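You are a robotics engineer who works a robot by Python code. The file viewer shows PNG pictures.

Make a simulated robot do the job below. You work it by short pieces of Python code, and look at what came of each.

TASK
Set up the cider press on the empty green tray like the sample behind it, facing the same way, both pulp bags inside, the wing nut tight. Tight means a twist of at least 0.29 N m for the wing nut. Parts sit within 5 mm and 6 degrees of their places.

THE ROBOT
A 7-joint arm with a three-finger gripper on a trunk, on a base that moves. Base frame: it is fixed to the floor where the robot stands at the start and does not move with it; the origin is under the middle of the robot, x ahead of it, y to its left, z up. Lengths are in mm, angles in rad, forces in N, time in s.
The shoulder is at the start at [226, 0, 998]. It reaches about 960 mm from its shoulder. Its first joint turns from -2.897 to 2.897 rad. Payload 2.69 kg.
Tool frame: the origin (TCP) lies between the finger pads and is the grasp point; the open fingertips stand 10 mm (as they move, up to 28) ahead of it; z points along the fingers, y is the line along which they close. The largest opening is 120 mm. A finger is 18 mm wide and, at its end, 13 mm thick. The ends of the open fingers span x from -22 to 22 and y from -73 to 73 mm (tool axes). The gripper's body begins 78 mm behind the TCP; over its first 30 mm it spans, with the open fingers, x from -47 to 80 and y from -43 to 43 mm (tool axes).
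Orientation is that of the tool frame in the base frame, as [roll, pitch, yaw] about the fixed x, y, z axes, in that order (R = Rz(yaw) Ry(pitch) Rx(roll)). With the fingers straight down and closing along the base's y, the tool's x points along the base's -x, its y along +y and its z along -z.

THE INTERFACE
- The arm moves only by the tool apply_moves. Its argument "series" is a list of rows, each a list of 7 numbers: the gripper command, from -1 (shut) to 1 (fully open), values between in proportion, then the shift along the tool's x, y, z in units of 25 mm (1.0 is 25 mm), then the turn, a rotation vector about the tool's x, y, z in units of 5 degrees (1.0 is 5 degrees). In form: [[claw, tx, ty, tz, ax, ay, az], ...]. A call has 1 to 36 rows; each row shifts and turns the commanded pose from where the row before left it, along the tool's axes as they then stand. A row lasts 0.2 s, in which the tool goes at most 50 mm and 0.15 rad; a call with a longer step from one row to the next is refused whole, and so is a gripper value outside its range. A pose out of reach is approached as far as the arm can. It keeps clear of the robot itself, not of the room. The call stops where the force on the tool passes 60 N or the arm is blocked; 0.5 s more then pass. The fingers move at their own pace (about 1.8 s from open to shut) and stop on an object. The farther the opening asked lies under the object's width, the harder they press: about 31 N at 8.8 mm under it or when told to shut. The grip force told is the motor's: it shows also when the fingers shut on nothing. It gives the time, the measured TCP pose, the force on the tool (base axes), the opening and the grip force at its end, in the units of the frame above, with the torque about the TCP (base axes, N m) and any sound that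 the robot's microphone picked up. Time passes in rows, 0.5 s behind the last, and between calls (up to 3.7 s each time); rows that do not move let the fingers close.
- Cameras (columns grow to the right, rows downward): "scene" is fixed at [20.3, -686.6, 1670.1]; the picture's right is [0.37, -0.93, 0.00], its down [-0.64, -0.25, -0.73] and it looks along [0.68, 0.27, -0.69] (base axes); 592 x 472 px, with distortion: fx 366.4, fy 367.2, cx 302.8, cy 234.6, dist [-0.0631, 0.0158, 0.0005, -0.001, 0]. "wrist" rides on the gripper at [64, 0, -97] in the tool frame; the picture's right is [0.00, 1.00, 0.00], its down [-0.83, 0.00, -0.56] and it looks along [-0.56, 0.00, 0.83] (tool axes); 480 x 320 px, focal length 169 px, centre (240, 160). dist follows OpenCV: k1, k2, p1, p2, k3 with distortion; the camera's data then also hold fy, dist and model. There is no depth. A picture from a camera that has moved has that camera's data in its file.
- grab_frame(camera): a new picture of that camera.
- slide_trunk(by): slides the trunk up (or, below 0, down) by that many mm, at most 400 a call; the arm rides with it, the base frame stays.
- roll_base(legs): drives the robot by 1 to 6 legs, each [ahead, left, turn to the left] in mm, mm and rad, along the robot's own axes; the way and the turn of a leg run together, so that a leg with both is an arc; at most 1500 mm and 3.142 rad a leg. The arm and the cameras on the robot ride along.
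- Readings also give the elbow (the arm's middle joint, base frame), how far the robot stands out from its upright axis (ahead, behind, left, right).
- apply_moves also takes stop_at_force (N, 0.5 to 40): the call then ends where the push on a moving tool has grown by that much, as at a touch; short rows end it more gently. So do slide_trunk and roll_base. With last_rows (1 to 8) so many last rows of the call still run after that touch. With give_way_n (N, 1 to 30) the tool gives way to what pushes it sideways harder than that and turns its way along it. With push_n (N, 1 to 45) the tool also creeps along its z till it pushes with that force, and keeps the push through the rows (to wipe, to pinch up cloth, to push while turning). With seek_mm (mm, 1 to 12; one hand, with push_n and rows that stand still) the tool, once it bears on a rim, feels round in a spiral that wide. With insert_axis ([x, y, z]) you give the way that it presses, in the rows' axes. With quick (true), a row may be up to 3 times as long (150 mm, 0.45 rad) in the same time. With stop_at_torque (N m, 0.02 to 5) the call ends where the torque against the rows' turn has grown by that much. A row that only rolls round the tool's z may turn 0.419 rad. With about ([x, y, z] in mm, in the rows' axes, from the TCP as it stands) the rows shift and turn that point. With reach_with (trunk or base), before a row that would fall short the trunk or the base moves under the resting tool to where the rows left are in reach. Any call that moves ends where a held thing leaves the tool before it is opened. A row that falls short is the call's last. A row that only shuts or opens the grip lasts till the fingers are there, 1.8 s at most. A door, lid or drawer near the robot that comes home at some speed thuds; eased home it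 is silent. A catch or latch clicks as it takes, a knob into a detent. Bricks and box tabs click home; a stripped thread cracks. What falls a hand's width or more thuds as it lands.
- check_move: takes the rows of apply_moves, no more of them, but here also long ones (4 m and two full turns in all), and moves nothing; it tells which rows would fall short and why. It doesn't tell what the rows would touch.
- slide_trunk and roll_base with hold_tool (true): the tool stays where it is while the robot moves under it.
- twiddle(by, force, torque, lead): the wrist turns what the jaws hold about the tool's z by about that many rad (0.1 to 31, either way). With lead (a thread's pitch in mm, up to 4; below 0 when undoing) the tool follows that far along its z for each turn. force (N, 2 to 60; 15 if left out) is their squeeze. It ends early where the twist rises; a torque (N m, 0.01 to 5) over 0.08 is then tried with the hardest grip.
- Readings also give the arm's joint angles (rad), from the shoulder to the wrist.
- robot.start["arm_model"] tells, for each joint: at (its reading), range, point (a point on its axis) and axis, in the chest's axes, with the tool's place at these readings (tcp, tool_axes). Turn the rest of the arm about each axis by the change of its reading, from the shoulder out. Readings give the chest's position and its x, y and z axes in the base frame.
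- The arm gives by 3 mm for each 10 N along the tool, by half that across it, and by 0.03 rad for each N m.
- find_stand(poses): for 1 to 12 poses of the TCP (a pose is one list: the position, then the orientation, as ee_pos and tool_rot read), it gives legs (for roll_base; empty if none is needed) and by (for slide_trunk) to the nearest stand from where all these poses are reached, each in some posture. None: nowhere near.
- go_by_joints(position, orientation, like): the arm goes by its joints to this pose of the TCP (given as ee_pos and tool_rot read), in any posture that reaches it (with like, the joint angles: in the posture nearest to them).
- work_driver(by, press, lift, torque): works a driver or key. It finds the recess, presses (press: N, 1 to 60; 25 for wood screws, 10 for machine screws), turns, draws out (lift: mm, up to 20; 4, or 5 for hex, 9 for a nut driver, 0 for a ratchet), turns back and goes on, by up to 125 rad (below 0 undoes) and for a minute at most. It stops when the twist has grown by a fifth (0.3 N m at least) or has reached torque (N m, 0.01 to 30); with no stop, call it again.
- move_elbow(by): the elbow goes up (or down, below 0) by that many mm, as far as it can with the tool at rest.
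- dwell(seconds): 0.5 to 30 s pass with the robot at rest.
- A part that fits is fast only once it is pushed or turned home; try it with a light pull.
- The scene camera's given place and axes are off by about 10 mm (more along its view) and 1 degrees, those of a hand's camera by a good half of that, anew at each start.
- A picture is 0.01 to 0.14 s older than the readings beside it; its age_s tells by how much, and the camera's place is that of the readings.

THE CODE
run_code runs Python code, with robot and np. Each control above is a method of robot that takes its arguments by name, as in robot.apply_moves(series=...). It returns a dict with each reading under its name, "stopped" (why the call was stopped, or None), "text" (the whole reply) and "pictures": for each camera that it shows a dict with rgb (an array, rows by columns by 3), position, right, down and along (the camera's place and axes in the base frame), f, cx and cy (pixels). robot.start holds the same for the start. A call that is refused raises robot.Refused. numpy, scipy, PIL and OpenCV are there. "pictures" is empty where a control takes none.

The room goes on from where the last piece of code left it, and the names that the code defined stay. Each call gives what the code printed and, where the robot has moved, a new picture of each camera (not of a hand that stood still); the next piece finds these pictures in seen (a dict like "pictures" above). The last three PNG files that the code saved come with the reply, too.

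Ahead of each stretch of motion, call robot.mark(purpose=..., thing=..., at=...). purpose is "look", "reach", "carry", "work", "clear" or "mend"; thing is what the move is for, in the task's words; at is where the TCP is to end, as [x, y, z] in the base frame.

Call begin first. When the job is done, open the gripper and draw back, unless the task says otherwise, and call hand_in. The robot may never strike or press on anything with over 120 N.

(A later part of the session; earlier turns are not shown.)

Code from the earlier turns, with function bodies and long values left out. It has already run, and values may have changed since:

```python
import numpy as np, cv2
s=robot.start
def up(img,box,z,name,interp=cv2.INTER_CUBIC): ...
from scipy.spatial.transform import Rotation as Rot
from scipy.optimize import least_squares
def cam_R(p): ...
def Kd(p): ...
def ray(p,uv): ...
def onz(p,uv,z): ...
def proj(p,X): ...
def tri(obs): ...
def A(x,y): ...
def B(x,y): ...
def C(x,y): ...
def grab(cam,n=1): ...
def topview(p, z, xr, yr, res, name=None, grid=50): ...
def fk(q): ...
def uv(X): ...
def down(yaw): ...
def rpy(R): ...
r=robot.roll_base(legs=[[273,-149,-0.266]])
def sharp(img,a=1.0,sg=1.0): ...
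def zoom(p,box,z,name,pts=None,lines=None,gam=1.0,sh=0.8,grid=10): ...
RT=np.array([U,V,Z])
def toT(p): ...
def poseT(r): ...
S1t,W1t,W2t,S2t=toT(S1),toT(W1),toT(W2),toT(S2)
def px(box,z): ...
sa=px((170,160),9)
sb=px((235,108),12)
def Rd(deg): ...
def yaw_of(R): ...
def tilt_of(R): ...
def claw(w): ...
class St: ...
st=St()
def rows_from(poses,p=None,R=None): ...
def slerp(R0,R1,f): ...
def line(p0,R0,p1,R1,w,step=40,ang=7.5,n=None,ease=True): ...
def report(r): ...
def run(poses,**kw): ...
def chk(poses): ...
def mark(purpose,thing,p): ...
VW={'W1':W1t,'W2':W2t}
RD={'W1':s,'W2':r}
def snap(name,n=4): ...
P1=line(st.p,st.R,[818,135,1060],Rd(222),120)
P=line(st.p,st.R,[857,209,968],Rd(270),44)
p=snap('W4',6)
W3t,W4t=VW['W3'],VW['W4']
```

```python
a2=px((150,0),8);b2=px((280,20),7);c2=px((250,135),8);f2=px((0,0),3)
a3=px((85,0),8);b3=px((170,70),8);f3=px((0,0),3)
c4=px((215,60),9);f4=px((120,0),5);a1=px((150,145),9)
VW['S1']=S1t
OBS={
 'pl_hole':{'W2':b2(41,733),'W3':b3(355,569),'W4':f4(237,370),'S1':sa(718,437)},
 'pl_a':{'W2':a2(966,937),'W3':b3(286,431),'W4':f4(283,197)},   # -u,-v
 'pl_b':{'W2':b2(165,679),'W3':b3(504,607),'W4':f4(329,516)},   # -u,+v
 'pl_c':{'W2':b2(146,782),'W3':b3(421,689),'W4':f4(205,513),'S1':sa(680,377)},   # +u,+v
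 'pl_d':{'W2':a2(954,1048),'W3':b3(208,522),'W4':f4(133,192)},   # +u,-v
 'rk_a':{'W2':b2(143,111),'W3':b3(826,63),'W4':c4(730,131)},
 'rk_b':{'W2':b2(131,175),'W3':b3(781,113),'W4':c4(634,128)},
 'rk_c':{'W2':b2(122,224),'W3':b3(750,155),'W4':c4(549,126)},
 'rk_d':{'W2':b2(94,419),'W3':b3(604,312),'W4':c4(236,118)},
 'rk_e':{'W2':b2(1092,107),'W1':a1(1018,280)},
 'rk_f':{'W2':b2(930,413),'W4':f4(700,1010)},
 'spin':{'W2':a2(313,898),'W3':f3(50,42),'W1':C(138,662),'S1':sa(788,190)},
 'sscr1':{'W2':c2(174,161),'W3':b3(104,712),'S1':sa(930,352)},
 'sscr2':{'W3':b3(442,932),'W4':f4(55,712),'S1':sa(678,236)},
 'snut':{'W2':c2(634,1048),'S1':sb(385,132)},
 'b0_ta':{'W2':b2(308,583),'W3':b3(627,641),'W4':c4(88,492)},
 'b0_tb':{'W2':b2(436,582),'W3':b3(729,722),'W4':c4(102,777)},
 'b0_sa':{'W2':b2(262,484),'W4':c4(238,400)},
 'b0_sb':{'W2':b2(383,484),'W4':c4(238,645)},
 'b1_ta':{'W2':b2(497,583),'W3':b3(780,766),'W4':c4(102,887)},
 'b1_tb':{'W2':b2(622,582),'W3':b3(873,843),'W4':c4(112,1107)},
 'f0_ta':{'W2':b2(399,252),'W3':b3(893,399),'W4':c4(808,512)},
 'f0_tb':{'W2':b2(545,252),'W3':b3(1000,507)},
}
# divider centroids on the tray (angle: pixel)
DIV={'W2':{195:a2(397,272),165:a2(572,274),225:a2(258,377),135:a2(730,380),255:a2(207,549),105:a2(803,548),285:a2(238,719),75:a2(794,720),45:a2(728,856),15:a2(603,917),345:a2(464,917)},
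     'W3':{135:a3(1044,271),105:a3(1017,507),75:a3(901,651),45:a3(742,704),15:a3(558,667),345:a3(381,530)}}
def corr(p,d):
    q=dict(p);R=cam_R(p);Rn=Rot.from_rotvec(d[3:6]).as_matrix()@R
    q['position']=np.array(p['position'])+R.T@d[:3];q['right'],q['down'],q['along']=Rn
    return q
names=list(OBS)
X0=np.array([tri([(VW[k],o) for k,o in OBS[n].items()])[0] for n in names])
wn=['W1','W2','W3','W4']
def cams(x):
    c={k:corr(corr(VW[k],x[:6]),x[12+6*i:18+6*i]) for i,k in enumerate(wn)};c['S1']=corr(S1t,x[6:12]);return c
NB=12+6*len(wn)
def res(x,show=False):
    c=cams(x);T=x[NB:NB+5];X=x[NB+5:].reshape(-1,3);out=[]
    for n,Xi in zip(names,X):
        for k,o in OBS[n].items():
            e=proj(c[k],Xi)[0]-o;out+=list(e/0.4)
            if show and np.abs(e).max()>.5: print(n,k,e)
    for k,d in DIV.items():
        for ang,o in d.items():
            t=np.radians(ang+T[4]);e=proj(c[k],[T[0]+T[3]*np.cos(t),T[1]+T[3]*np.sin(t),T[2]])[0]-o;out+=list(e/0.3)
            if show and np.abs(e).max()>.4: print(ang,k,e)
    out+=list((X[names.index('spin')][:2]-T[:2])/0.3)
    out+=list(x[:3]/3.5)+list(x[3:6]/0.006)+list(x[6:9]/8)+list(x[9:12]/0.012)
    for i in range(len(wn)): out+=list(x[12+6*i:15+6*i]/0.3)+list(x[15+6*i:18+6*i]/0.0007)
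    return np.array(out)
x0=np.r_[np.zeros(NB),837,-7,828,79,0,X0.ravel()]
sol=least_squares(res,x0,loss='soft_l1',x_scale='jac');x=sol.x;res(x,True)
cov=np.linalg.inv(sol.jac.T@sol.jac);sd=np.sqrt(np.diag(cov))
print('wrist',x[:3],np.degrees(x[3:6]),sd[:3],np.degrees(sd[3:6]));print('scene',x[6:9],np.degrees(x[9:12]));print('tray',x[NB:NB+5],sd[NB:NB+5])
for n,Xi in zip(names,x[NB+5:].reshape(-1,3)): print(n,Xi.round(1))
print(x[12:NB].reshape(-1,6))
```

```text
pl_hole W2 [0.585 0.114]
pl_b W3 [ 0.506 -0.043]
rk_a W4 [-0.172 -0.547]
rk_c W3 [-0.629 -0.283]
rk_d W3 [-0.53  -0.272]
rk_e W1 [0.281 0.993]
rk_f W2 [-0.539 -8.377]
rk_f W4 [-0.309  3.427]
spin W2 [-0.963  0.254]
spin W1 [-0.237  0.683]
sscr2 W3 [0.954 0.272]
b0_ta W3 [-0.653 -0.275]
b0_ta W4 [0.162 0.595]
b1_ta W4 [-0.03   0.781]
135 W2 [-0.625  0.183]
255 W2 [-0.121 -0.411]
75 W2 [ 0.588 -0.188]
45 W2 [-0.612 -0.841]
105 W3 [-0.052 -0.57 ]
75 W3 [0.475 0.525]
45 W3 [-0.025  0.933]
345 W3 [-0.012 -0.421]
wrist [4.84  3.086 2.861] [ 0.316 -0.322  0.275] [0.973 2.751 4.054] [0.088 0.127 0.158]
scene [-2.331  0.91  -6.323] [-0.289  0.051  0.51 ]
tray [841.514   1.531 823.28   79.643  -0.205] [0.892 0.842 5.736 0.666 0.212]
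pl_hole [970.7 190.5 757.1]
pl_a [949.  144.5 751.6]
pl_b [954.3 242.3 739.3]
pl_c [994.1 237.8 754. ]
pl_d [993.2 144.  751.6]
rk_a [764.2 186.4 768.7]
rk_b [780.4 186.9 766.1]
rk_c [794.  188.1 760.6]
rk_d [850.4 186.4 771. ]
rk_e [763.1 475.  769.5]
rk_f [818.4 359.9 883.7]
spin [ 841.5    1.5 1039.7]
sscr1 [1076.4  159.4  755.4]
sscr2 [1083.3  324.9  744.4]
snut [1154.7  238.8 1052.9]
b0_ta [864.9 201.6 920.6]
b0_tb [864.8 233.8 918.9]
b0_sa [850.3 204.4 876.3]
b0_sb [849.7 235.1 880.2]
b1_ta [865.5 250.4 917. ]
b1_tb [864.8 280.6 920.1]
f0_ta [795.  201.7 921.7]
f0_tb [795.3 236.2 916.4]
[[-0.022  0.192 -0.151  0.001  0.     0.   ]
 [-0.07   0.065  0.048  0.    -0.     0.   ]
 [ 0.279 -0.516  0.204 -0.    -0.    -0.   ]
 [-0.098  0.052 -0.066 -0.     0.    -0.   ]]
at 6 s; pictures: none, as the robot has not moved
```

```python
from scipy.ndimage import map_coordinates, gaussian_filter1d
def measure(p,P,Tn,rng=2.0,ch=None,pol=0,minamp=4):
    """P Nx3 pts, Tn Nx3 tangents -> measured 2D edge pts, normals, ok"""
    q=proj(p,P);q2=proj(p,P+Tn*0.5);t=q2-q;t/=np.linalg.norm(t,axis=1)[:,None]+1e-9;n=np.stack([-t[:,1],t[:,0]],1)
    ss=np.arange(-rng-1,rng+1.01,0.125);img=p['rgb'].astype(float)
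    prof=0
    for dt in (-.7,0,.7):
        xy=q[:,None,:]+n[:,None,:]*ss[None,:,None]+t[:,None,:]*dt
        prof=prof+np.stack([map_coordinates(p.setdefault('_spl%d'%c,__import__('scipy.ndimage').ndimage.spline_filter(img[...,c])) if '_spl%d'%c not in p else p['_spl%d'%c],[xy[...,1],xy[...,0]],order=3,prefilter=False,mode='nearest') for c in range(3)],-1)/3
    g=gaussian_filter1d(prof,3,axis=1,order=1,mode='nearest')/0.125
    if ch is None: m=np.linalg.norm(g,axis=2)/np.sqrt(3)
    else:
        m=g@np.array(ch,float); m=np.abs(m) if pol==0 else m*pol
    inner=np.abs(ss)<=rng; mm=np.where(inner[None,:],m,-1e9);i=mm.argmax(1);N=np.arange(len(i))
    y0,y1,y2=m[N,i-1],m[N,i],m[N,i+1];den=y0-2*y1+y2
    off=ss[i]+0.125*np.clip(0.5*(y0-y2)/np.where(np.abs(den)>1e-9,den,-1e-9),-1,1)
    H,Wd=img.shape[:2]
    ok=(y1>minamp)&(y1>=y0)&(y1>=y2)&(q[:,0]>3)&(q[:,0]<Wd-4)&(q[:,1]>3)&(q[:,1]<H-4)
    return q+n*off[:,None],n,ok
def seg(a,b,n=8,m=0.15):
    a=np.array(a,float);b=np.array(b,float);f=np.linspace(m,1-m,n)[:,None]
    return a+(b-a)*f,np.tile((b-a)/np.linalg.norm(b-a),(n,1))
def arc(c,R,z,a0,a1,n):
    t=np.radians(np.linspace(a0,a1,n))
    return np.stack([c[0]+R*np.cos(t),c[1]+R*np.sin(t),np.full(n,z)],1),np.stack([-np.sin(t),np.cos(t),0*t],1)
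def fr(u,v,deg):
    c_,s_=np.cos(np.radians(deg)),np.sin(np.radians(deg))
    return lambda a,b,z:np.array([u+c_*a-s_*b,v+s_*a+c_*b,z])
def fit(par,free,edges,camf,prior={},iters=3,rngs=(2.5,1.5,1.2),sig=0.25,verbose=True,extra=None):
    par=dict(par)
    for it in range(iters):
        cs=camf(par);E=edges(par);M=[]
        for (k,nm,(P,Tn),kw) in E:
            cs[k].update({kk:vv for kk,vv in VW[k].items() if kk.startswith('_spl')})
            M.append(measure(cs[k],P,Tn,rng=rngs[min(it,len(rngs)-1)],**kw))
            VW[k].update({kk:vv for kk,vv in cs[k].items() if kk.startswith('_spl')})
        def rs(x,split=False):
            pp=dict(par);pp.update(zip(free,x));cs=camf(pp);out=[]
            for (k,nm,(P,Tn),kw),(m,n,ok) in zip(edges(pp),M):
                out.append((((proj(cs[k],P)-m)*n).sum(1))[ok]/sig*min(1,np.sqrt(4/len(P))))
            if split: return out
            pr=[(pp[k]-v[0])/v[1] for k,v in prior.items() if k in free]
            if extra: pr+=list(extra(pp,cs))
            return np.concatenate(out+[np.array(pr)])
        so=least_squares(rs,[par[k] for k in free],loss='soft_l1',x_scale='jac',max_nfev=30)
        par.update(zip(free,so.x))
    sd=np.sqrt(np.diag(np.linalg.pinv(so.jac.T@so.jac)))
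    if verbose:
        print('  '.join('%s=%.2f(%.2f)'%(k,par[k],e) for k,e in zip(free,sd) if not k.startswith('e_')))
        bad=[]
        for (k,nm,(P,Tn),kw),o in zip(E,rs(so.x,True)):
            o=o*sig/min(1,np.sqrt(4/len(P)))
            if len(o)==0 or abs(np.median(o))>0.3: bad.append('%s/%s:%s'%(k,nm,'none' if len(o)==0 else '%.2f'%np.median(o)))
        print('edges',len(E),'off:',bad)
    return par
def show(par,edges,camf,k,box,z,name,gam=0.8):
    cs=camf(par);return zoom(cs[k],box,z,name,lines=[P for (kk,nm,(P,Tn),kw) in edges(par) if kk==k],gam=gam,sh=0)
def dvec(par,pre): return np.r_[[par.get(pre+c,0) for c in 'xyz'],np.radians([par.get(pre+c,0) for c in 'abc'])]
def camf(par):
    d=dvec(par,'w_');cs={}
    for k in par['views']:
        cs[k]=corr(VW[k],dvec(par,'s_')) if k[0]=='S' else corr(corr(VW[k],d),dvec(par,'e_'+k))
    return cs
par=dict(views=['W1','W2','W3','W4','S1'],w_x=4.8,w_y=3,w_z=2.8,w_a=.3,w_b=-.3,w_c=.27,s_x=-2.3,s_y=.9,s_z=-6.3,s_a=-.29,s_b=.05,s_c=.5,
 zt=748,pu=971.5,pv=191,pa=0,pL=48,pW=22,pz=754,ph=8,
 tu=841.5,tv=1.5,ta=-.2,tz=823,tRi=68,tRo=85,tw=15.5,tR12=89.5,rimR=114,rimz=824,
 ku=822,kv=186.5,ka=0,kz=769,kW=58,kL=288,s1=-42,s2=-26,s3=28,s4=44,sz=1039.7,sR=6.5)
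def E1(q):
    E=[];F=fr(q['pu'],q['pv'],q['pa']);L,W_=q['pL'],q['pW']
    cor=[(-W_,-L),(-W_,L),(W_,L),(W_,-L)];nor=[(-1,0),(0,1),(1,0),(0,-1)]
    for k in ('W2','W3','W4'):
        cp=VW[k]['position']
        for i in range(4):
            a_,b_=cor[i],cor[(i+1)%4];mid=F((a_[0]+b_[0])/2,(a_[1]+b_[1])/2,0)
            facing=np.dot(cp[:2]-mid[:2],nor[i])>0;z=q['zt'] if facing else q['pz']
            E.append((k,'pl%d'%i,seg(F(*a_,z),F(*b_,z)),dict(ch=[1,0,0])))
    # tray
    for k,angs in (('W2',[0,30,60,90,120,150,180,210,240,270,300]),('W3',[0,30,60,90,120,150])):
        for an in angs:
            F=fr(q['tu'],q['tv'],an+q['ta']);z=q['tz'];Ri,Ro,w=q['tRi'],q['tRo'],q['tw']
            for nm,a_,b_ in (('i',(Ri,-w),(Ri,w)),('o',(Ro,-w),(Ro,w)),('l',(Ri,w),(Ro,w)),('r',(Ri,-w),(Ro,-w))):
                E.append((k,'%d%s'%(an,nm),seg(F(*a_,z),F(*b_,z),3,.3),dict(ch=[.3,.5,.2])))
    T=(q['tu'],q['tv'])
    E.append(('W2','rim',arc(T,q['rimR'],q['rimz'],-170,170,60),dict(ch=[1,0,0])))
    E.append(('W3','rim',arc(T,q['rimR'],q['rimz'],-10,125,30),dict(ch=[1,0,0])))
    E.append(('W4','rim',arc(T,q['rimR'],q['rimz'],75,105,10),dict(ch=[1,0,0])))
    E.append(('W2','sp',arc(T,q['sR'],q['sz'],0,340,18),dict(ch=[0,0,1],minamp=2)))
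    E.append(('W3','sp',arc(T,q['sR'],q['sz'],0,340,18),dict(ch=[0,0,1],minamp=2)))
    F=fr(q['ku'],q['kv'],q['ka']);z=q['kz']
    E+= [('W2','rkf',seg(F(-q['kW'],0,z),F(-q['kW'],q['kL'],z)),{}),('W2','rkl',seg(F(-q['kW'],q['kL'],z),F(-40,q['kL'],z),3),{}),('W2','rkl2',seg(F(-10,q['kL'],z),F(25,q['kL'],z),4),{}),
         ('W3','rkf',seg(F(-q['kW'],0,z),F(-q['kW'],130,z)),{}),('W4','rkf',seg(F(-q['kW'],0,z),F(-q['kW'],35,z),4),{}),('W4','rkl',seg(F(-15,q['kL'],z),F(25,q['kL'],z),4),{})]
    for k in ('W2','W3','W4'): E.append((k,'rkr',seg(F(-24,0,z),F(26,0,z),5),dict(ch=[1,0,0],pol=-1)))
    return E
show(par,E1,camf,'W2',(150,0,440,135),5,'a.png');show(par,E1,camf,'W3',(0,0,330,165),4,'b.png');show(par,E1,camf,'W4',(130,0,320,210),5,'c.png')
```

```text
at 6 s; pictures: a.png, b.png, c.png
```

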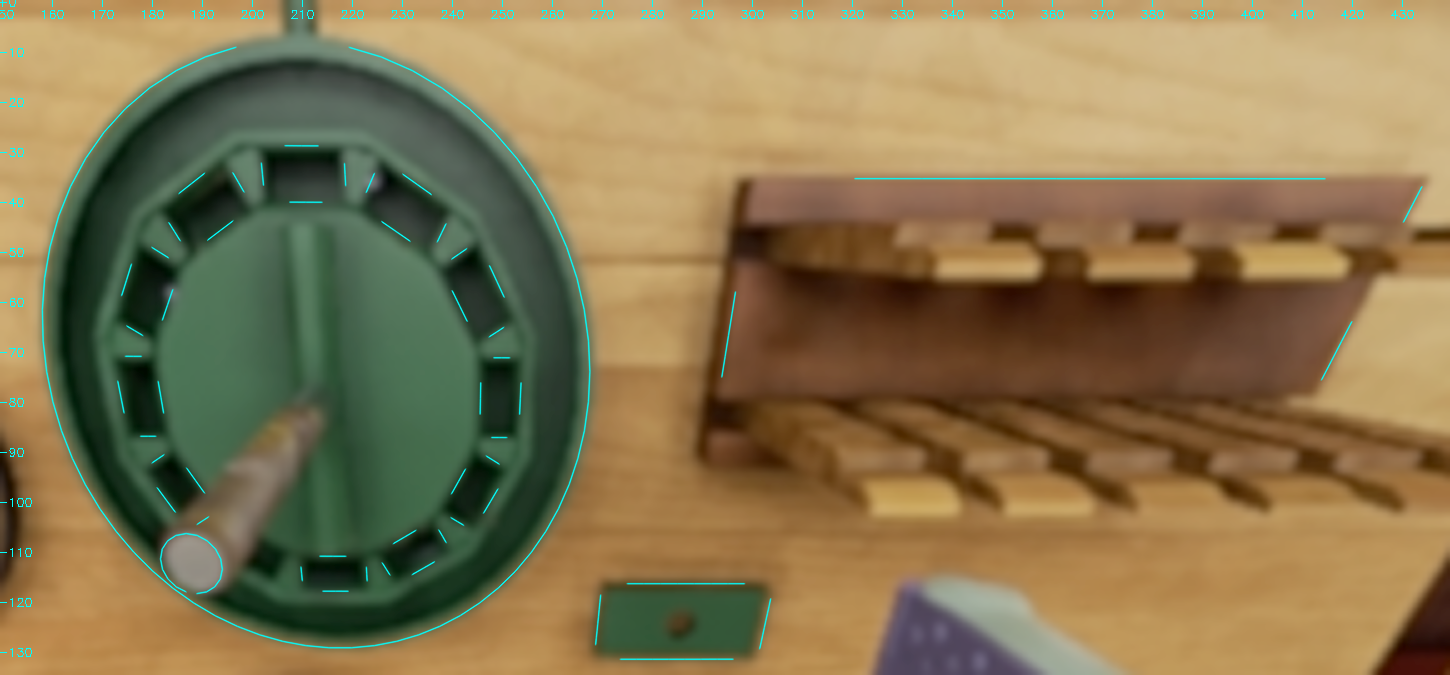

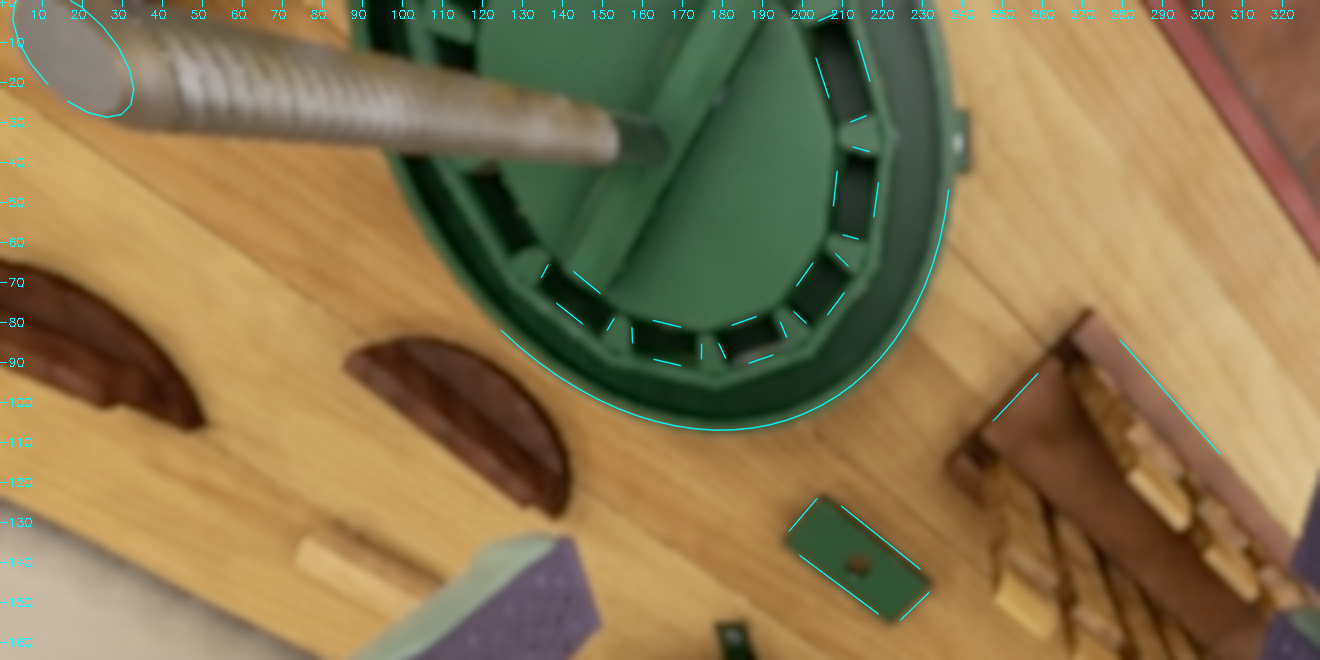

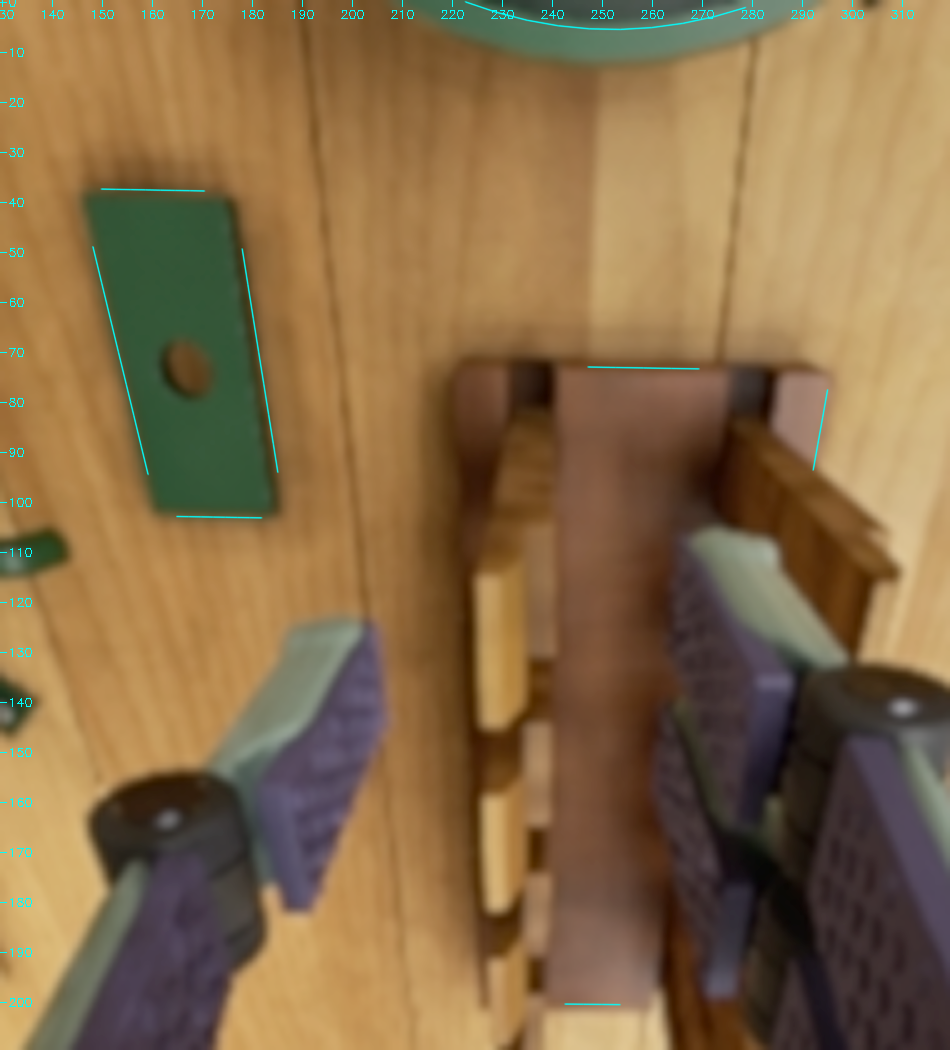

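```python
par.update(rimR=117.5,rimz=811,stw=16,stt=14.5,stz=920,shz=880)
for i in range(6): par['bu%d'%i]=865;par['bv%d'%i]=217.5+48*i;par['fu%d'%i]=795;par['fv%d'%i]=218+48*i
def E2(q):
    E=E1(q);w=q['stw'];z=q['stz'];zs=q['shz'];t=q['stt']
    def st_edges(k,row,i,which):
        F=fr(q[row+'u%d'%i],q[row+'v%d'%i],q['ka']);d={'tin':(F(0,-w,z),F(0,w,z)),'tr':(F(0,-w,z),F(-4,-w,z)),'tl':(F(0,w,z),F(-4,w,z)),
          'so':(F(-t,-w,zs),F(-t,w,zs)),'sr':(F(-t,-w,zs),F(-t+5,-w,zs)),'sl':(F(-t,w,zs),F(-t+5,w,zs))}
        return [(k,row+str(i)+n,seg(*d[n],3 if n in('tin','so') else 2,.3),dict(minamp=2)) for n in which]
    E+=st_edges('W4','b',0,['tin','tr','tl','so','sr','sl'])+st_edges('W4','b',1,['tin','tr','tl','sr','sl'])+st_edges('W4','b',2,['tin','tr','sr'])
    E+=st_edges('W2','b',0,['tin','tr','tl','sr','sl'])+st_edges('W2','b',1,['tin','tr','tl','sr','sl'])+st_edges('W2','b',2,['tr','sr','sl'])
    E+=st_edges('W3','b',0,['tin','tr'])
    for i in range(3): E+=st_edges('W2','f',i,['tin','tr','tl'])
    for i in range(2): E+=st_edges('W3','f',i,['tin','tr','tl'])
    return E
PR={'w_x':(0,3.5),'w_y':(0,3.5),'w_z':(0,3.5),'w_a':(0,.4),'w_b':(0,.4),'w_c':(0,.4)}
ek=[]
for k in ('W2','W3','W4'):
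    for c_ in 'xyz': PR['e_'+k+c_]=(0,.3);ek.append('e_'+k+c_)
    for c_ in 'abc': PR['e_'+k+c_]=(0,.04);ek.append('e_'+k+c_)
for k in ek: par[k]=0.
free=[k for k in par if k not in ('views','ph','s1','s2','s3','s4','ku') and not k.startswith('s_') and not (k[0] in 'bf' and k[1] in 'uv' and k[2] in '345')]
par=fit(par,free,E2,camf,PR)
show(par,E2,camf,'W2',(150,0,440,135),5,'a.png');show(par,E2,camf,'W3',(0,0,330,185),4,'b.png');show(par,E2,camf,'W4',(130,0,320,210),5,'c.png')
print({k:round(par[k],2) for k in ek})
```

```text
code12:49: RuntimeWarning: invalid value encountered in sqrt
  sd=np.sqrt(np.diag(np.linalg.pinv(so.jac.T@so.jac)))
w_x=4.31(0.57)  w_y=4.84(2.91)  w_z=2.26(4.24)  w_a=0.09(0.04)  w_b=-0.47(0.22)  w_c=0.01(0.32)  zt=744.71(5.71)  pu=972.18(1.32)  pv=191.54(1.55)  pa=-0.96(0.48)  pL=47.85(0.61)  pW=22.24(0.86)  pz=752.98(6.35)  tu=841.91(1.07)  tv=2.22(0.81)  ta=-0.24(0.38)  tz=822.08(5.43)  tRi=67.35(0.35)  tRo=85.41(0.43)  tw=15.18(0.09)  tR12=-280528.24(nan)  rimR=118.25(0.48)  rimz=811.81(5.34)  kv=186.79(0.69)  ka=-0.56(0.41)  kz=775.02(5.51)  kW=60.21(0.66)  kL=287.39(1.72)  sz=1040.56(5.18)  sR=6.30(0.11)  stw=15.59(0.12)  stt=14.82(0.29)  stz=920.87(5.27)  shz=888.07(5.33)  bu0=865.13(0.76)  bv0=217.75(0.93)  fu0=795.22(0.67)  fv0=218.84(0.73)  bu1=865.48(0.99)  bv1=264.64(1.15)  fu1=795.24(0.93)  fv1=265.10(0.94)  bu2=865.21(1.26)  bv2=310.95(1.38)  fu2=-52792.87(0.00)  fv2=-59205.41(0.00)
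edges 138 off: ['W2/0i:-0.59', 'W2/0o:0.36', 'W2/30i:-0.42', 'W2/60o:0.44', 'W2/150i:0.45', 'W2/150l:-0.56', 'W2/180i:0.60', 'W2/210o:-0.39', 'W2/240i:-0.36', 'W2/270i:-0.36', 'W2/300o:0.45', 'W2/300l:none', 'W3/0i:-0.86', 'W3/30o:0.46', 'W3/60i:-0.34', 'W3/60o:-0.72', 'W3/150l:0.40', 'W4/rkf:0.32', 'W2/rkr:-0.40', 'W4/b0sl:-0.73', 'W4/b1tl:-0.32', 'W2/b0sr:-0.46', 'W3/b0tr:-0.39', 'W2/f2tin:none', 'W2/f2tr:none', 'W2/f2tl:none']
{'e_W2x': np.float64(-0.14), 'e_W2y': np.float64(0.17), 'e_W2z': np.float64(-0.07), 'e_W2a': np.float64(-0.01), 'e_W2b': np.float64(0.01), 'e_W2c': np.float64(-0.01), 'e_W3x': np.float64(0.39), 'e_W3y': np.float64(-0.34), 'e_W3z': np.float64(1.01), 'e_W3a': np.float64(0.01), 'e_W3b': np.float64(-0.02), 'e_W3c': np.float64(-0.01), 'e_W4x': np.float64(-0.1), 'e_W4y': np.float64(0.1), 'e_W4z': np.float64(-0.28), 'e_W4a': np.float64(0.0), 'e_W4b': np.float64(-0.0), 'e_W4c': np.float64(0.03)}
at 6 s; pictures: a.png, b.png, c.png
```

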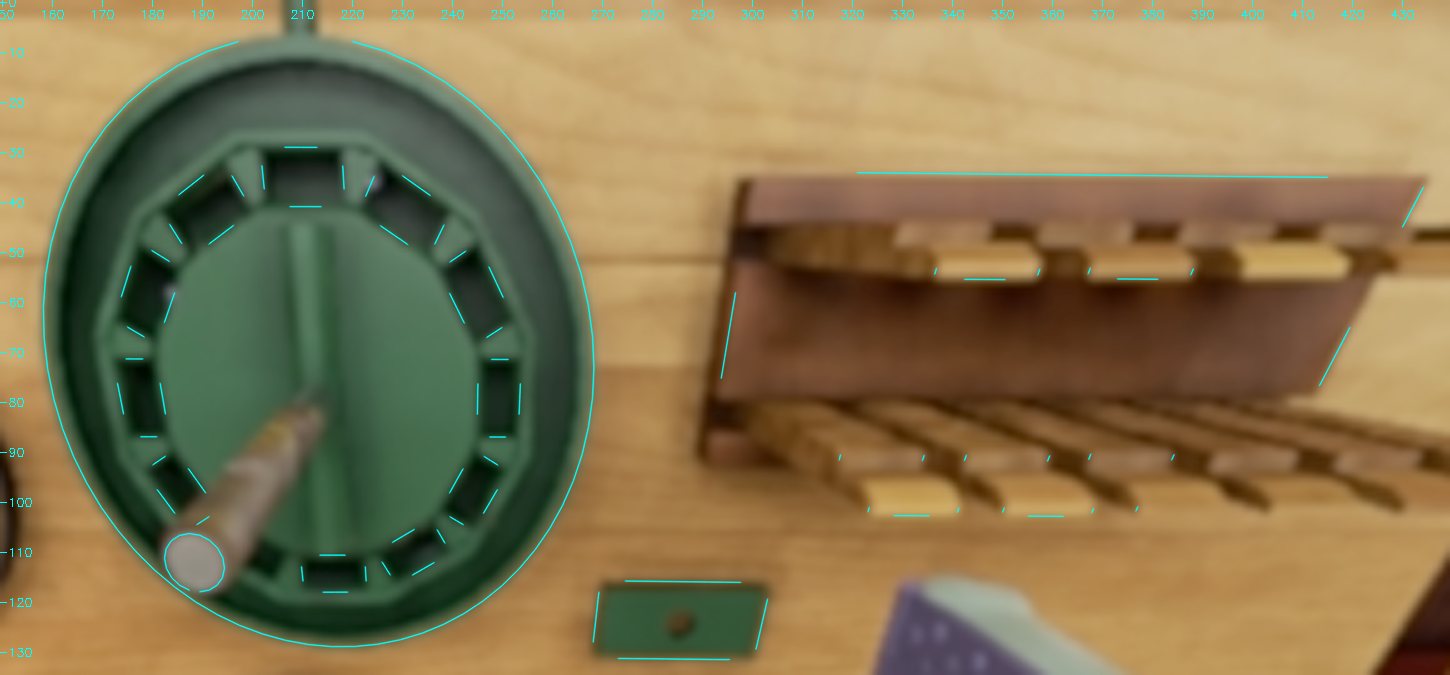

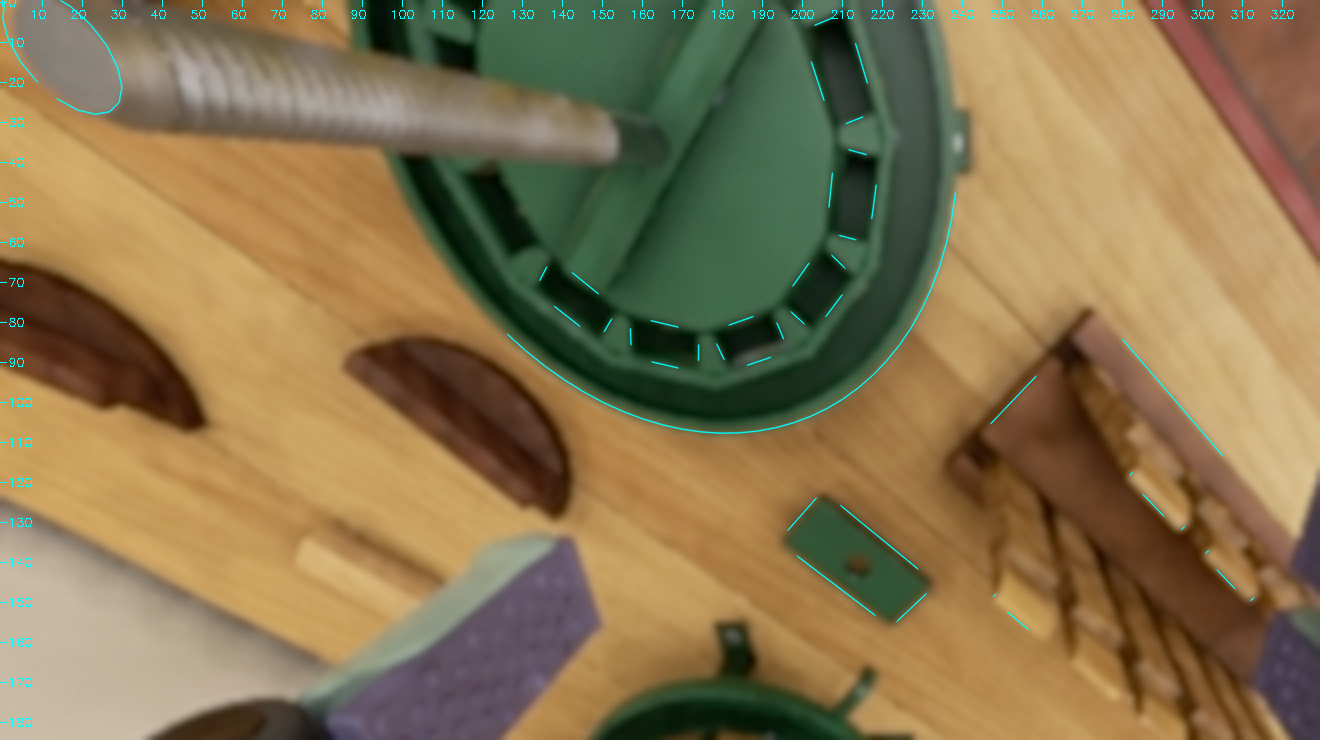

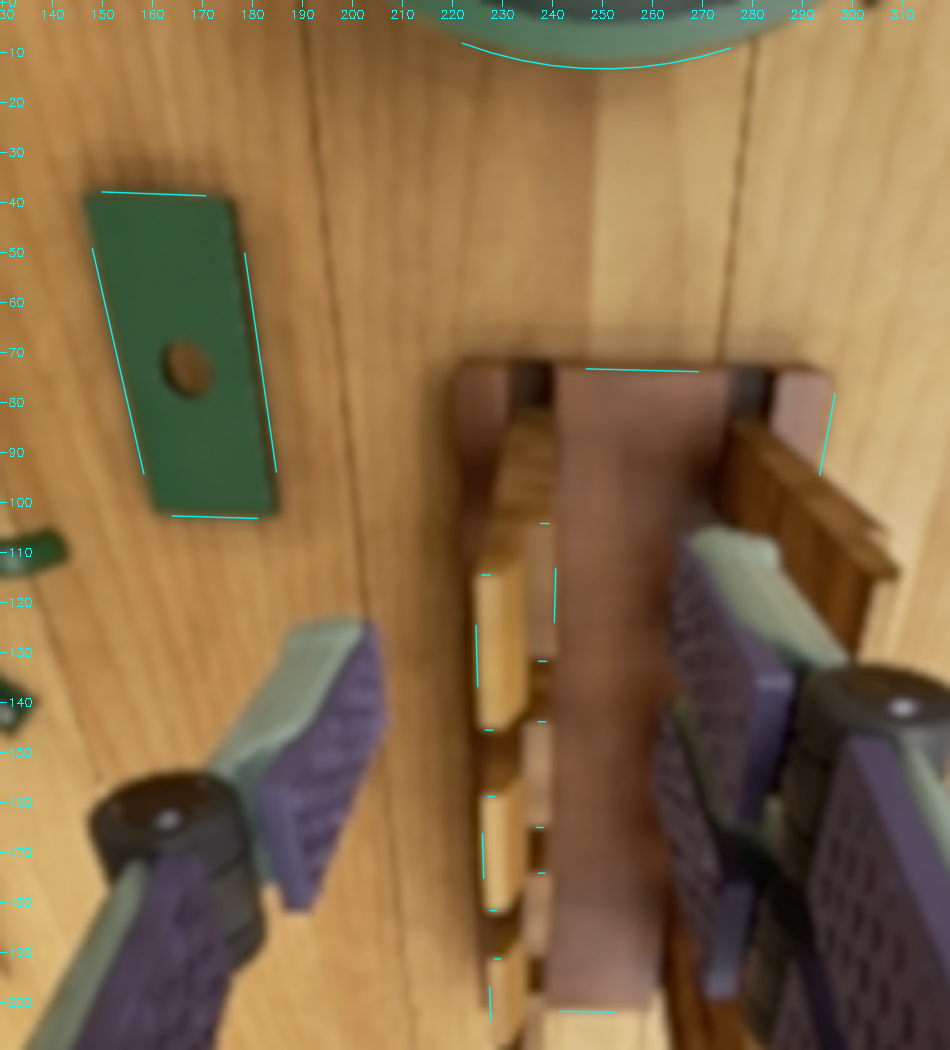

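```python
import scipy.ndimage as ndi
GAM=2.0
def spl(p):
    if '_splA' not in p:
        lin=255*(p['rgb']/255.)**GAM
        p['_splA']=[ndi.spline_filter(lin[...,c]) for c in range(3)]
    return p['_splA']
def measure(p,P,Tn,rng=2.0,ch=None,pol=0,minamp=1.):
    q=proj(p,P);q2=proj(p,P+Tn*0.5);t=q2-q;t/=np.linalg.norm(t,axis=1)[:,None]+1e-9;n=np.stack([-t[:,1],t[:,0]],1)
    ss=np.arange(-rng-1,rng+1.01,0.125);sp=spl(p);prof=0
    for dt in (-.7,0,.7):
        xy=q[:,None,:]+n[:,None,:]*ss[None,:,None]+t[:,None,:]*dt
        prof=prof+np.stack([map_coordinates(sp[c],[xy[...,1],xy[...,0]],order=3,prefilter=False,mode='nearest') for c in range(3)],-1)/3
    g=gaussian_filter1d(prof,3,axis=1,order=1,mode='nearest')/0.125
    if ch is None: m=np.linalg.norm(g,axis=2)/np.sqrt(3)
    else:
        m=g@np.array(ch,float); m=np.abs(m) if pol==0 else m*pol
    inner=np.abs(ss)<=rng; mm=np.where(inner[None,:],m,-1e9);i=mm.argmax(1);N=np.arange(len(i))
    y0,y1,y2=m[N,i-1],m[N,i],m[N,i+1];den=y0-2*y1+y2
    off=ss[i]+0.125*np.clip(0.5*(y0-y2)/np.where(np.abs(den)>1e-9,den,-1e-9),-1,1)
    H,Wd=p['rgb'].shape[:2]
    ok=(y1>minamp)&(y1>=y0)&(y1>=y2)&(q[:,0]>3)&(q[:,0]<Wd-4)&(q[:,1]>3)&(q[:,1]<H-4)
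    return q+n*off[:,None],n,ok
_fit=fit
def fit(par,free,edges,camf,prior={},**kw):
    pr={k:(par[k],15.) for k in free};pr.update(prior)
    return _fit(par,free,edges,camf,pr,**kw)
par.update(fu2=795,fv2=312,tR12=89.5);par['ka']=0
for k in ek: par[k]=0.
free=[k for k in free if k!='tR12']
par=fit(par,free,E2,camf,PR)
print({k:round(float(par[k]),2) for k in ek})
# edge profile check: linear vs gamma
p=VW['W4']['rgb'].astype(float)
print(p[60,148:160].mean(1), p[60,174:186].mean(1)); print(p[195:207,250].mean(1))
zoom(W2t,(100,105,160,215),8,'a.png',gam=.8);zoom(W2t,(300,105,400,230),8,'b.png',gam=.8)
```

```text
w_x=3.97(0.55)  w_y=4.58(2.21)  w_z=2.52(3.19)  w_a=0.13(0.04)  w_b=-0.48(0.22)  w_c=-0.03(0.32)  zt=742.76(4.34)  pu=971.78(1.27)  pv=190.90(1.56)  pa=-0.75(0.50)  pL=48.14(0.60)  pW=21.91(0.85)  pz=757.45(4.94)  tu=841.96(1.09)  tv=2.01(0.80)  ta=-0.24(0.39)  tz=821.53(4.01)  tRi=66.57(0.33)  tRo=86.11(0.42)  tw=16.02(0.09)  rimR=118.79(0.47)  rimz=812.53(3.91)  kv=187.12(0.68)  ka=-0.54(0.41)  kz=774.05(4.12)  kW=60.12(0.66)  kL=288.42(1.68)  sz=1040.09(3.82)  sR=6.05(0.11)  stw=15.09(0.11)  stt=14.23(0.28)  stz=921.56(3.87)  shz=888.92(3.92)  bu0=864.89(0.75)  bv0=217.09(0.92)  fu0=794.69(0.68)  fv0=218.04(0.69)  bu1=865.29(0.99)  bv1=263.83(1.13)  fu1=794.75(0.94)  fv1=264.20(0.89)  bu2=865.42(1.27)  bv2=309.99(1.34)  fu2=794.81(1.23)  fv2=310.48(1.11)
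edges 138 off: ['W2/0i:-0.43', 'W2/0o:0.34', 'W2/60o:0.32', 'W2/150l:-0.57', 'W2/300o:0.31', 'W2/300l:none', 'W3/0i:-0.79', 'W3/60o:-0.37', 'W4/rkf:0.40', 'W2/rkr:-0.33', 'W4/b0sl:-0.47', 'W2/b0sr:-0.47']
{'e_W2x': -0.13, 'e_W2y': 0.19, 'e_W2z': -0.06, 'e_W2a': -0.01, 'e_W2b': 0.01, 'e_W2c': -0.01, 'e_W3x': 0.4, 'e_W3y': -0.47, 'e_W3z': 0.91, 'e_W3a': 0.02, 'e_W3b': -0.01, 'e_W3c': -0.02, 'e_W4x': -0.11, 'e_W4y': 0.12, 'e_W4z': -0.28, 'e_W4a': -0.0, 'e_W4b': 0.0, 'e_W4c': 0.03}
[87.    75.    64.333 53.333 46.333 45.333 45.333 45.333 46.    46.333 46.333 46.333] [47.    47.333 48.333 46.    35.    34.667 53.333 71.    83.667 88.667 88.667 88.667]
[100.333 102.667 104.333 106.333 106.333 106.333 117.333 143.333 162.333 167.333 166.333 164.333]
at 6 s; pictures: a.png, b.png
```

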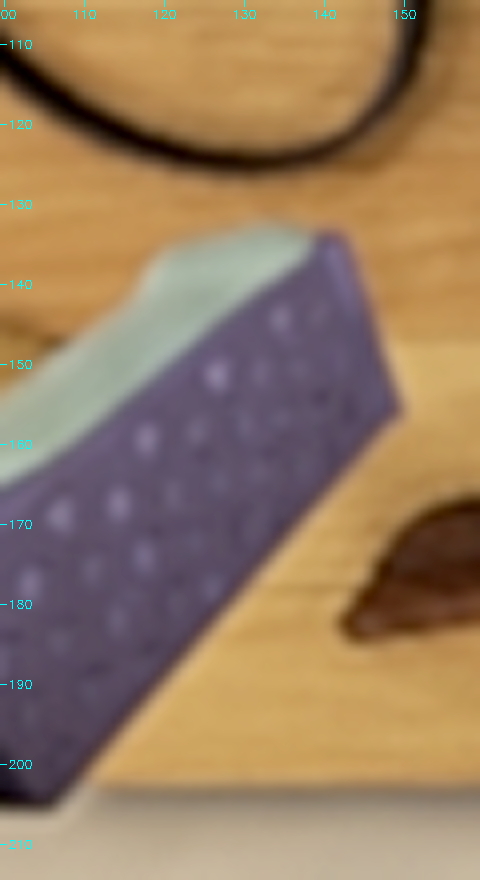

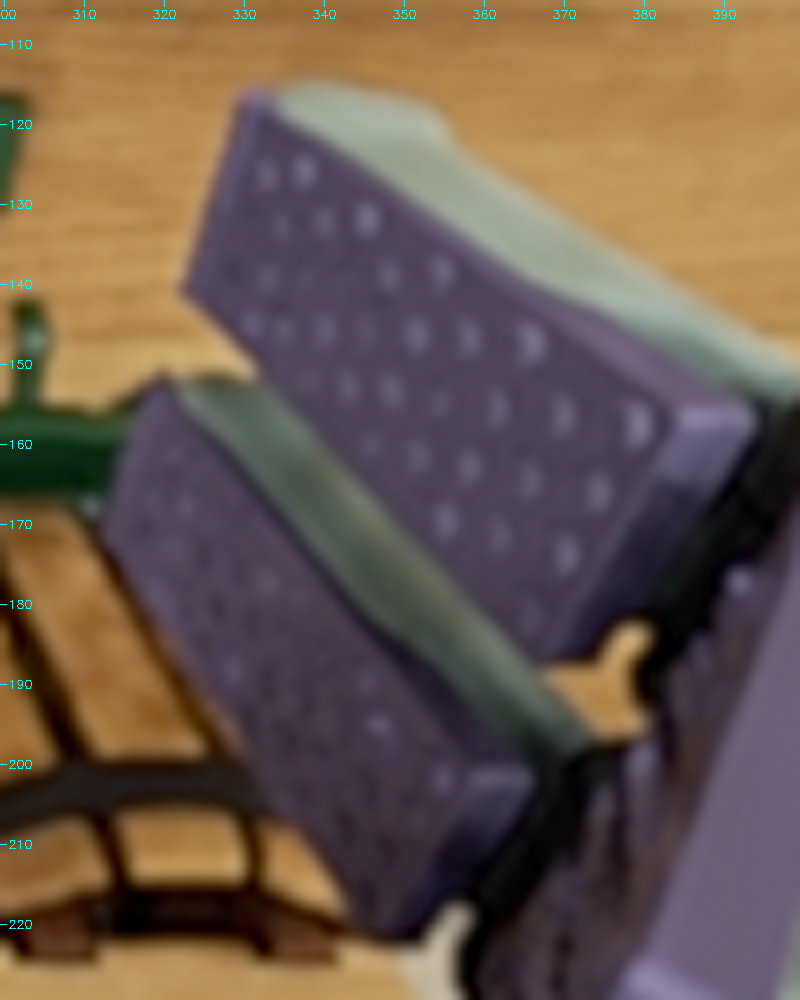

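```python
# nominal (given) camera in the tool frame, averaged
Rs=[];ts=[]
for k in ('W1','W2','W3','W4'):
    t_,R_=poseT(RD[k]);Rs.append(Rot.from_matrix(cam_R(VW[k])@R_));ts.append(R_.T@(VW[k]['position']-t_))
Rct=Rot.concatenate(Rs).mean().as_matrix();print(Rct,np.mean(ts,0))
CT=dict(position=np.array([64,0,-97.]),right=Rct[0],down=Rct[1],along=Rct[2],f=169.2,cx=240.,cy=160.)
fp=[((9,-1,0),(143,133.3)),((-9,-1,0),(150,155.7)),((22,1,0),(329.6,115.4)),((4,1,0),(322.3,140.8)),((-4,1,0),(319.4,151)),((-22,1,0),(312.5,171)),
    ((22,1,1),(383.7,156)),((4,1,1),(366,187)),((-4,1,1),(358,201)),((-22,1,1),(344.5,221.5)),((-9,-1,1),(106,205))]
def rf(x):
    cc=corr(CT,np.r_[x[:3],np.radians(x[3:6])]);out=[]
    for (xx,sy,top),o in fp:
        xx=xx+x[8]*(1 if xx in(9,22,-4) else -1)
        out+=list((proj(cc,[xx,sy*x[6],10-top*x[7]])[0]-o)/.5)
    return np.r_[out,(x[3:6]-[.13,-.48,0])/[.05,.25,.3],(x[6]-60)/1.]
so=least_squares(rf,[4,4,2,.13,-.48,0,60,40,0]);print(so.x,np.sqrt(np.diag(np.linalg.inv(so.jac.T@so.jac))));print((so.fun[:22]*.5).reshape(-1,2))
print('camera in tool',corr(CT,np.r_[so.x[:3],0,0,0])['position'],'from scene fit',corr(CT,dvec(par,'w_'))['position'])
```

```text
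[[ 0.004  1.     0.   ]
 [-0.831  0.004 -0.556]
 [-0.556  0.002  0.831]] [ 64.458   0.11  -97.01 ]
[ 2.744  3.978  6.527  0.099 -0.613  0.151 60.983 47.075 -0.528] [0.477 0.189 0.914 0.049 0.195 0.088 0.479 0.437 0.12 ]
[[-0.965 -0.238]
 [-0.667 -1.02 ]
 [ 0.77   0.342]
 [ 0.42  -0.976]
 [-0.28   0.155]
 [ 0.631 -0.993]
 [-0.295 -0.212]
 [-0.617  0.17 ]
 [-0.549 -0.017]
 [ 0.455  1.242]
 [ 1.224  0.794]]
camera in tool [ 57.076   2.772 -93.786] from scene fit [ 58.809   3.991 -97.45 ]
at 6 s; pictures: none, as the robot has not moved
```

```python
def tcp_from_cam(p):
    R=cam_R(p).T@Rct; return p['position']-R@np.array([64,0,-97.]),R
def tcp_fk(r):
    t,R,_,_=fk(np.array(r['joint angles']));Rc=np.array(r['chest axes']).T
    return RT@(np.array(r['chest position'])+Rc@t),RT@Rc@R
def truth(r=None,verbose=True):
    r=st.last if r is None else r
    p=toT(r['pictures']['wrist']) if r.get('pictures') and 'wrist' in r['pictures'] else toT(grab('wrist'))
    a_,Ra=tcp_from_cam(p);b_,Rb=poseT(r);c_,Rc=tcp_fk(r)
    if verbose:
        for n,(x_,R_) in (('cam',(a_,Ra)),('read',(b_,Rb)),('fk',(c_,Rc))): print('   ',n,x_.round(1),'d',(x_-st.p).round(1),'yaw %.2f'%yaw_of(R_),tilt_of(R_).round(2))
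    return a_,Ra
truth()
R=Rd(269.6)
P=line(st.p,st.R,[858,215.8,945],R,36,n=1)
P+=line(P[-1][0],R,[858,215.8,887],R,32,n=3,ease=False)
P+=[(P[-1][0],R,0.)]
r=run(P);truth()
p=snap('W5',4); zoom(p,(160,40,320,220),6,'a.png',grid=10)
```

```text
cam [856.7 211.  969.2] d [-0.3  2.   1.2] yaw 270.23 [0.12 0.05]
    read [857.8 210.8 968.9] d [0.8 1.8 0.9] yaw 270.29 [0.21 0.  ]
    fk [857.2 210.4 969.2] d [0.2 1.4 1.2] yaw 270.20 [0.1  0.06]
t 8.4 stop None | p [859.4 218.  888.7] yaw 269.72 tilt [ 0.26 -0.  ] | err [1.4 2.2 1.7] | F [-0.8 -0.6 -0.2] M [ 0.02 -0.05 -0.02] | w 14.1 30.7
   q [0.15, 1.703, -1.349, 1.848, -1.384, 1.745, -2.99] elbow [ 874. -139. 1055.] trunk [-575.0, 38.0]
   >> joints allow a turn about the tool's z of: [6.109, 0.0]
    cam [860.3 216.8 887.2] d [2.3 1.  0.2] yaw 269.71 [0.25 0.01]
    read [859.4 218.  888.7] d [1.4 2.2 1.7] yaw 269.72 [ 0.26 -0.  ]
    fk [858.7 218.8 888.1] d [0.7 3.  1.1] yaw 269.74 [0.21 0.05]
W5 cam in tool(read) [ 65.2  -0.8 -95.5] cam in tool(cmd) [ 63.   -1.9 -97.2]
at 8 s; pictures: scene, wrist, a.png
```

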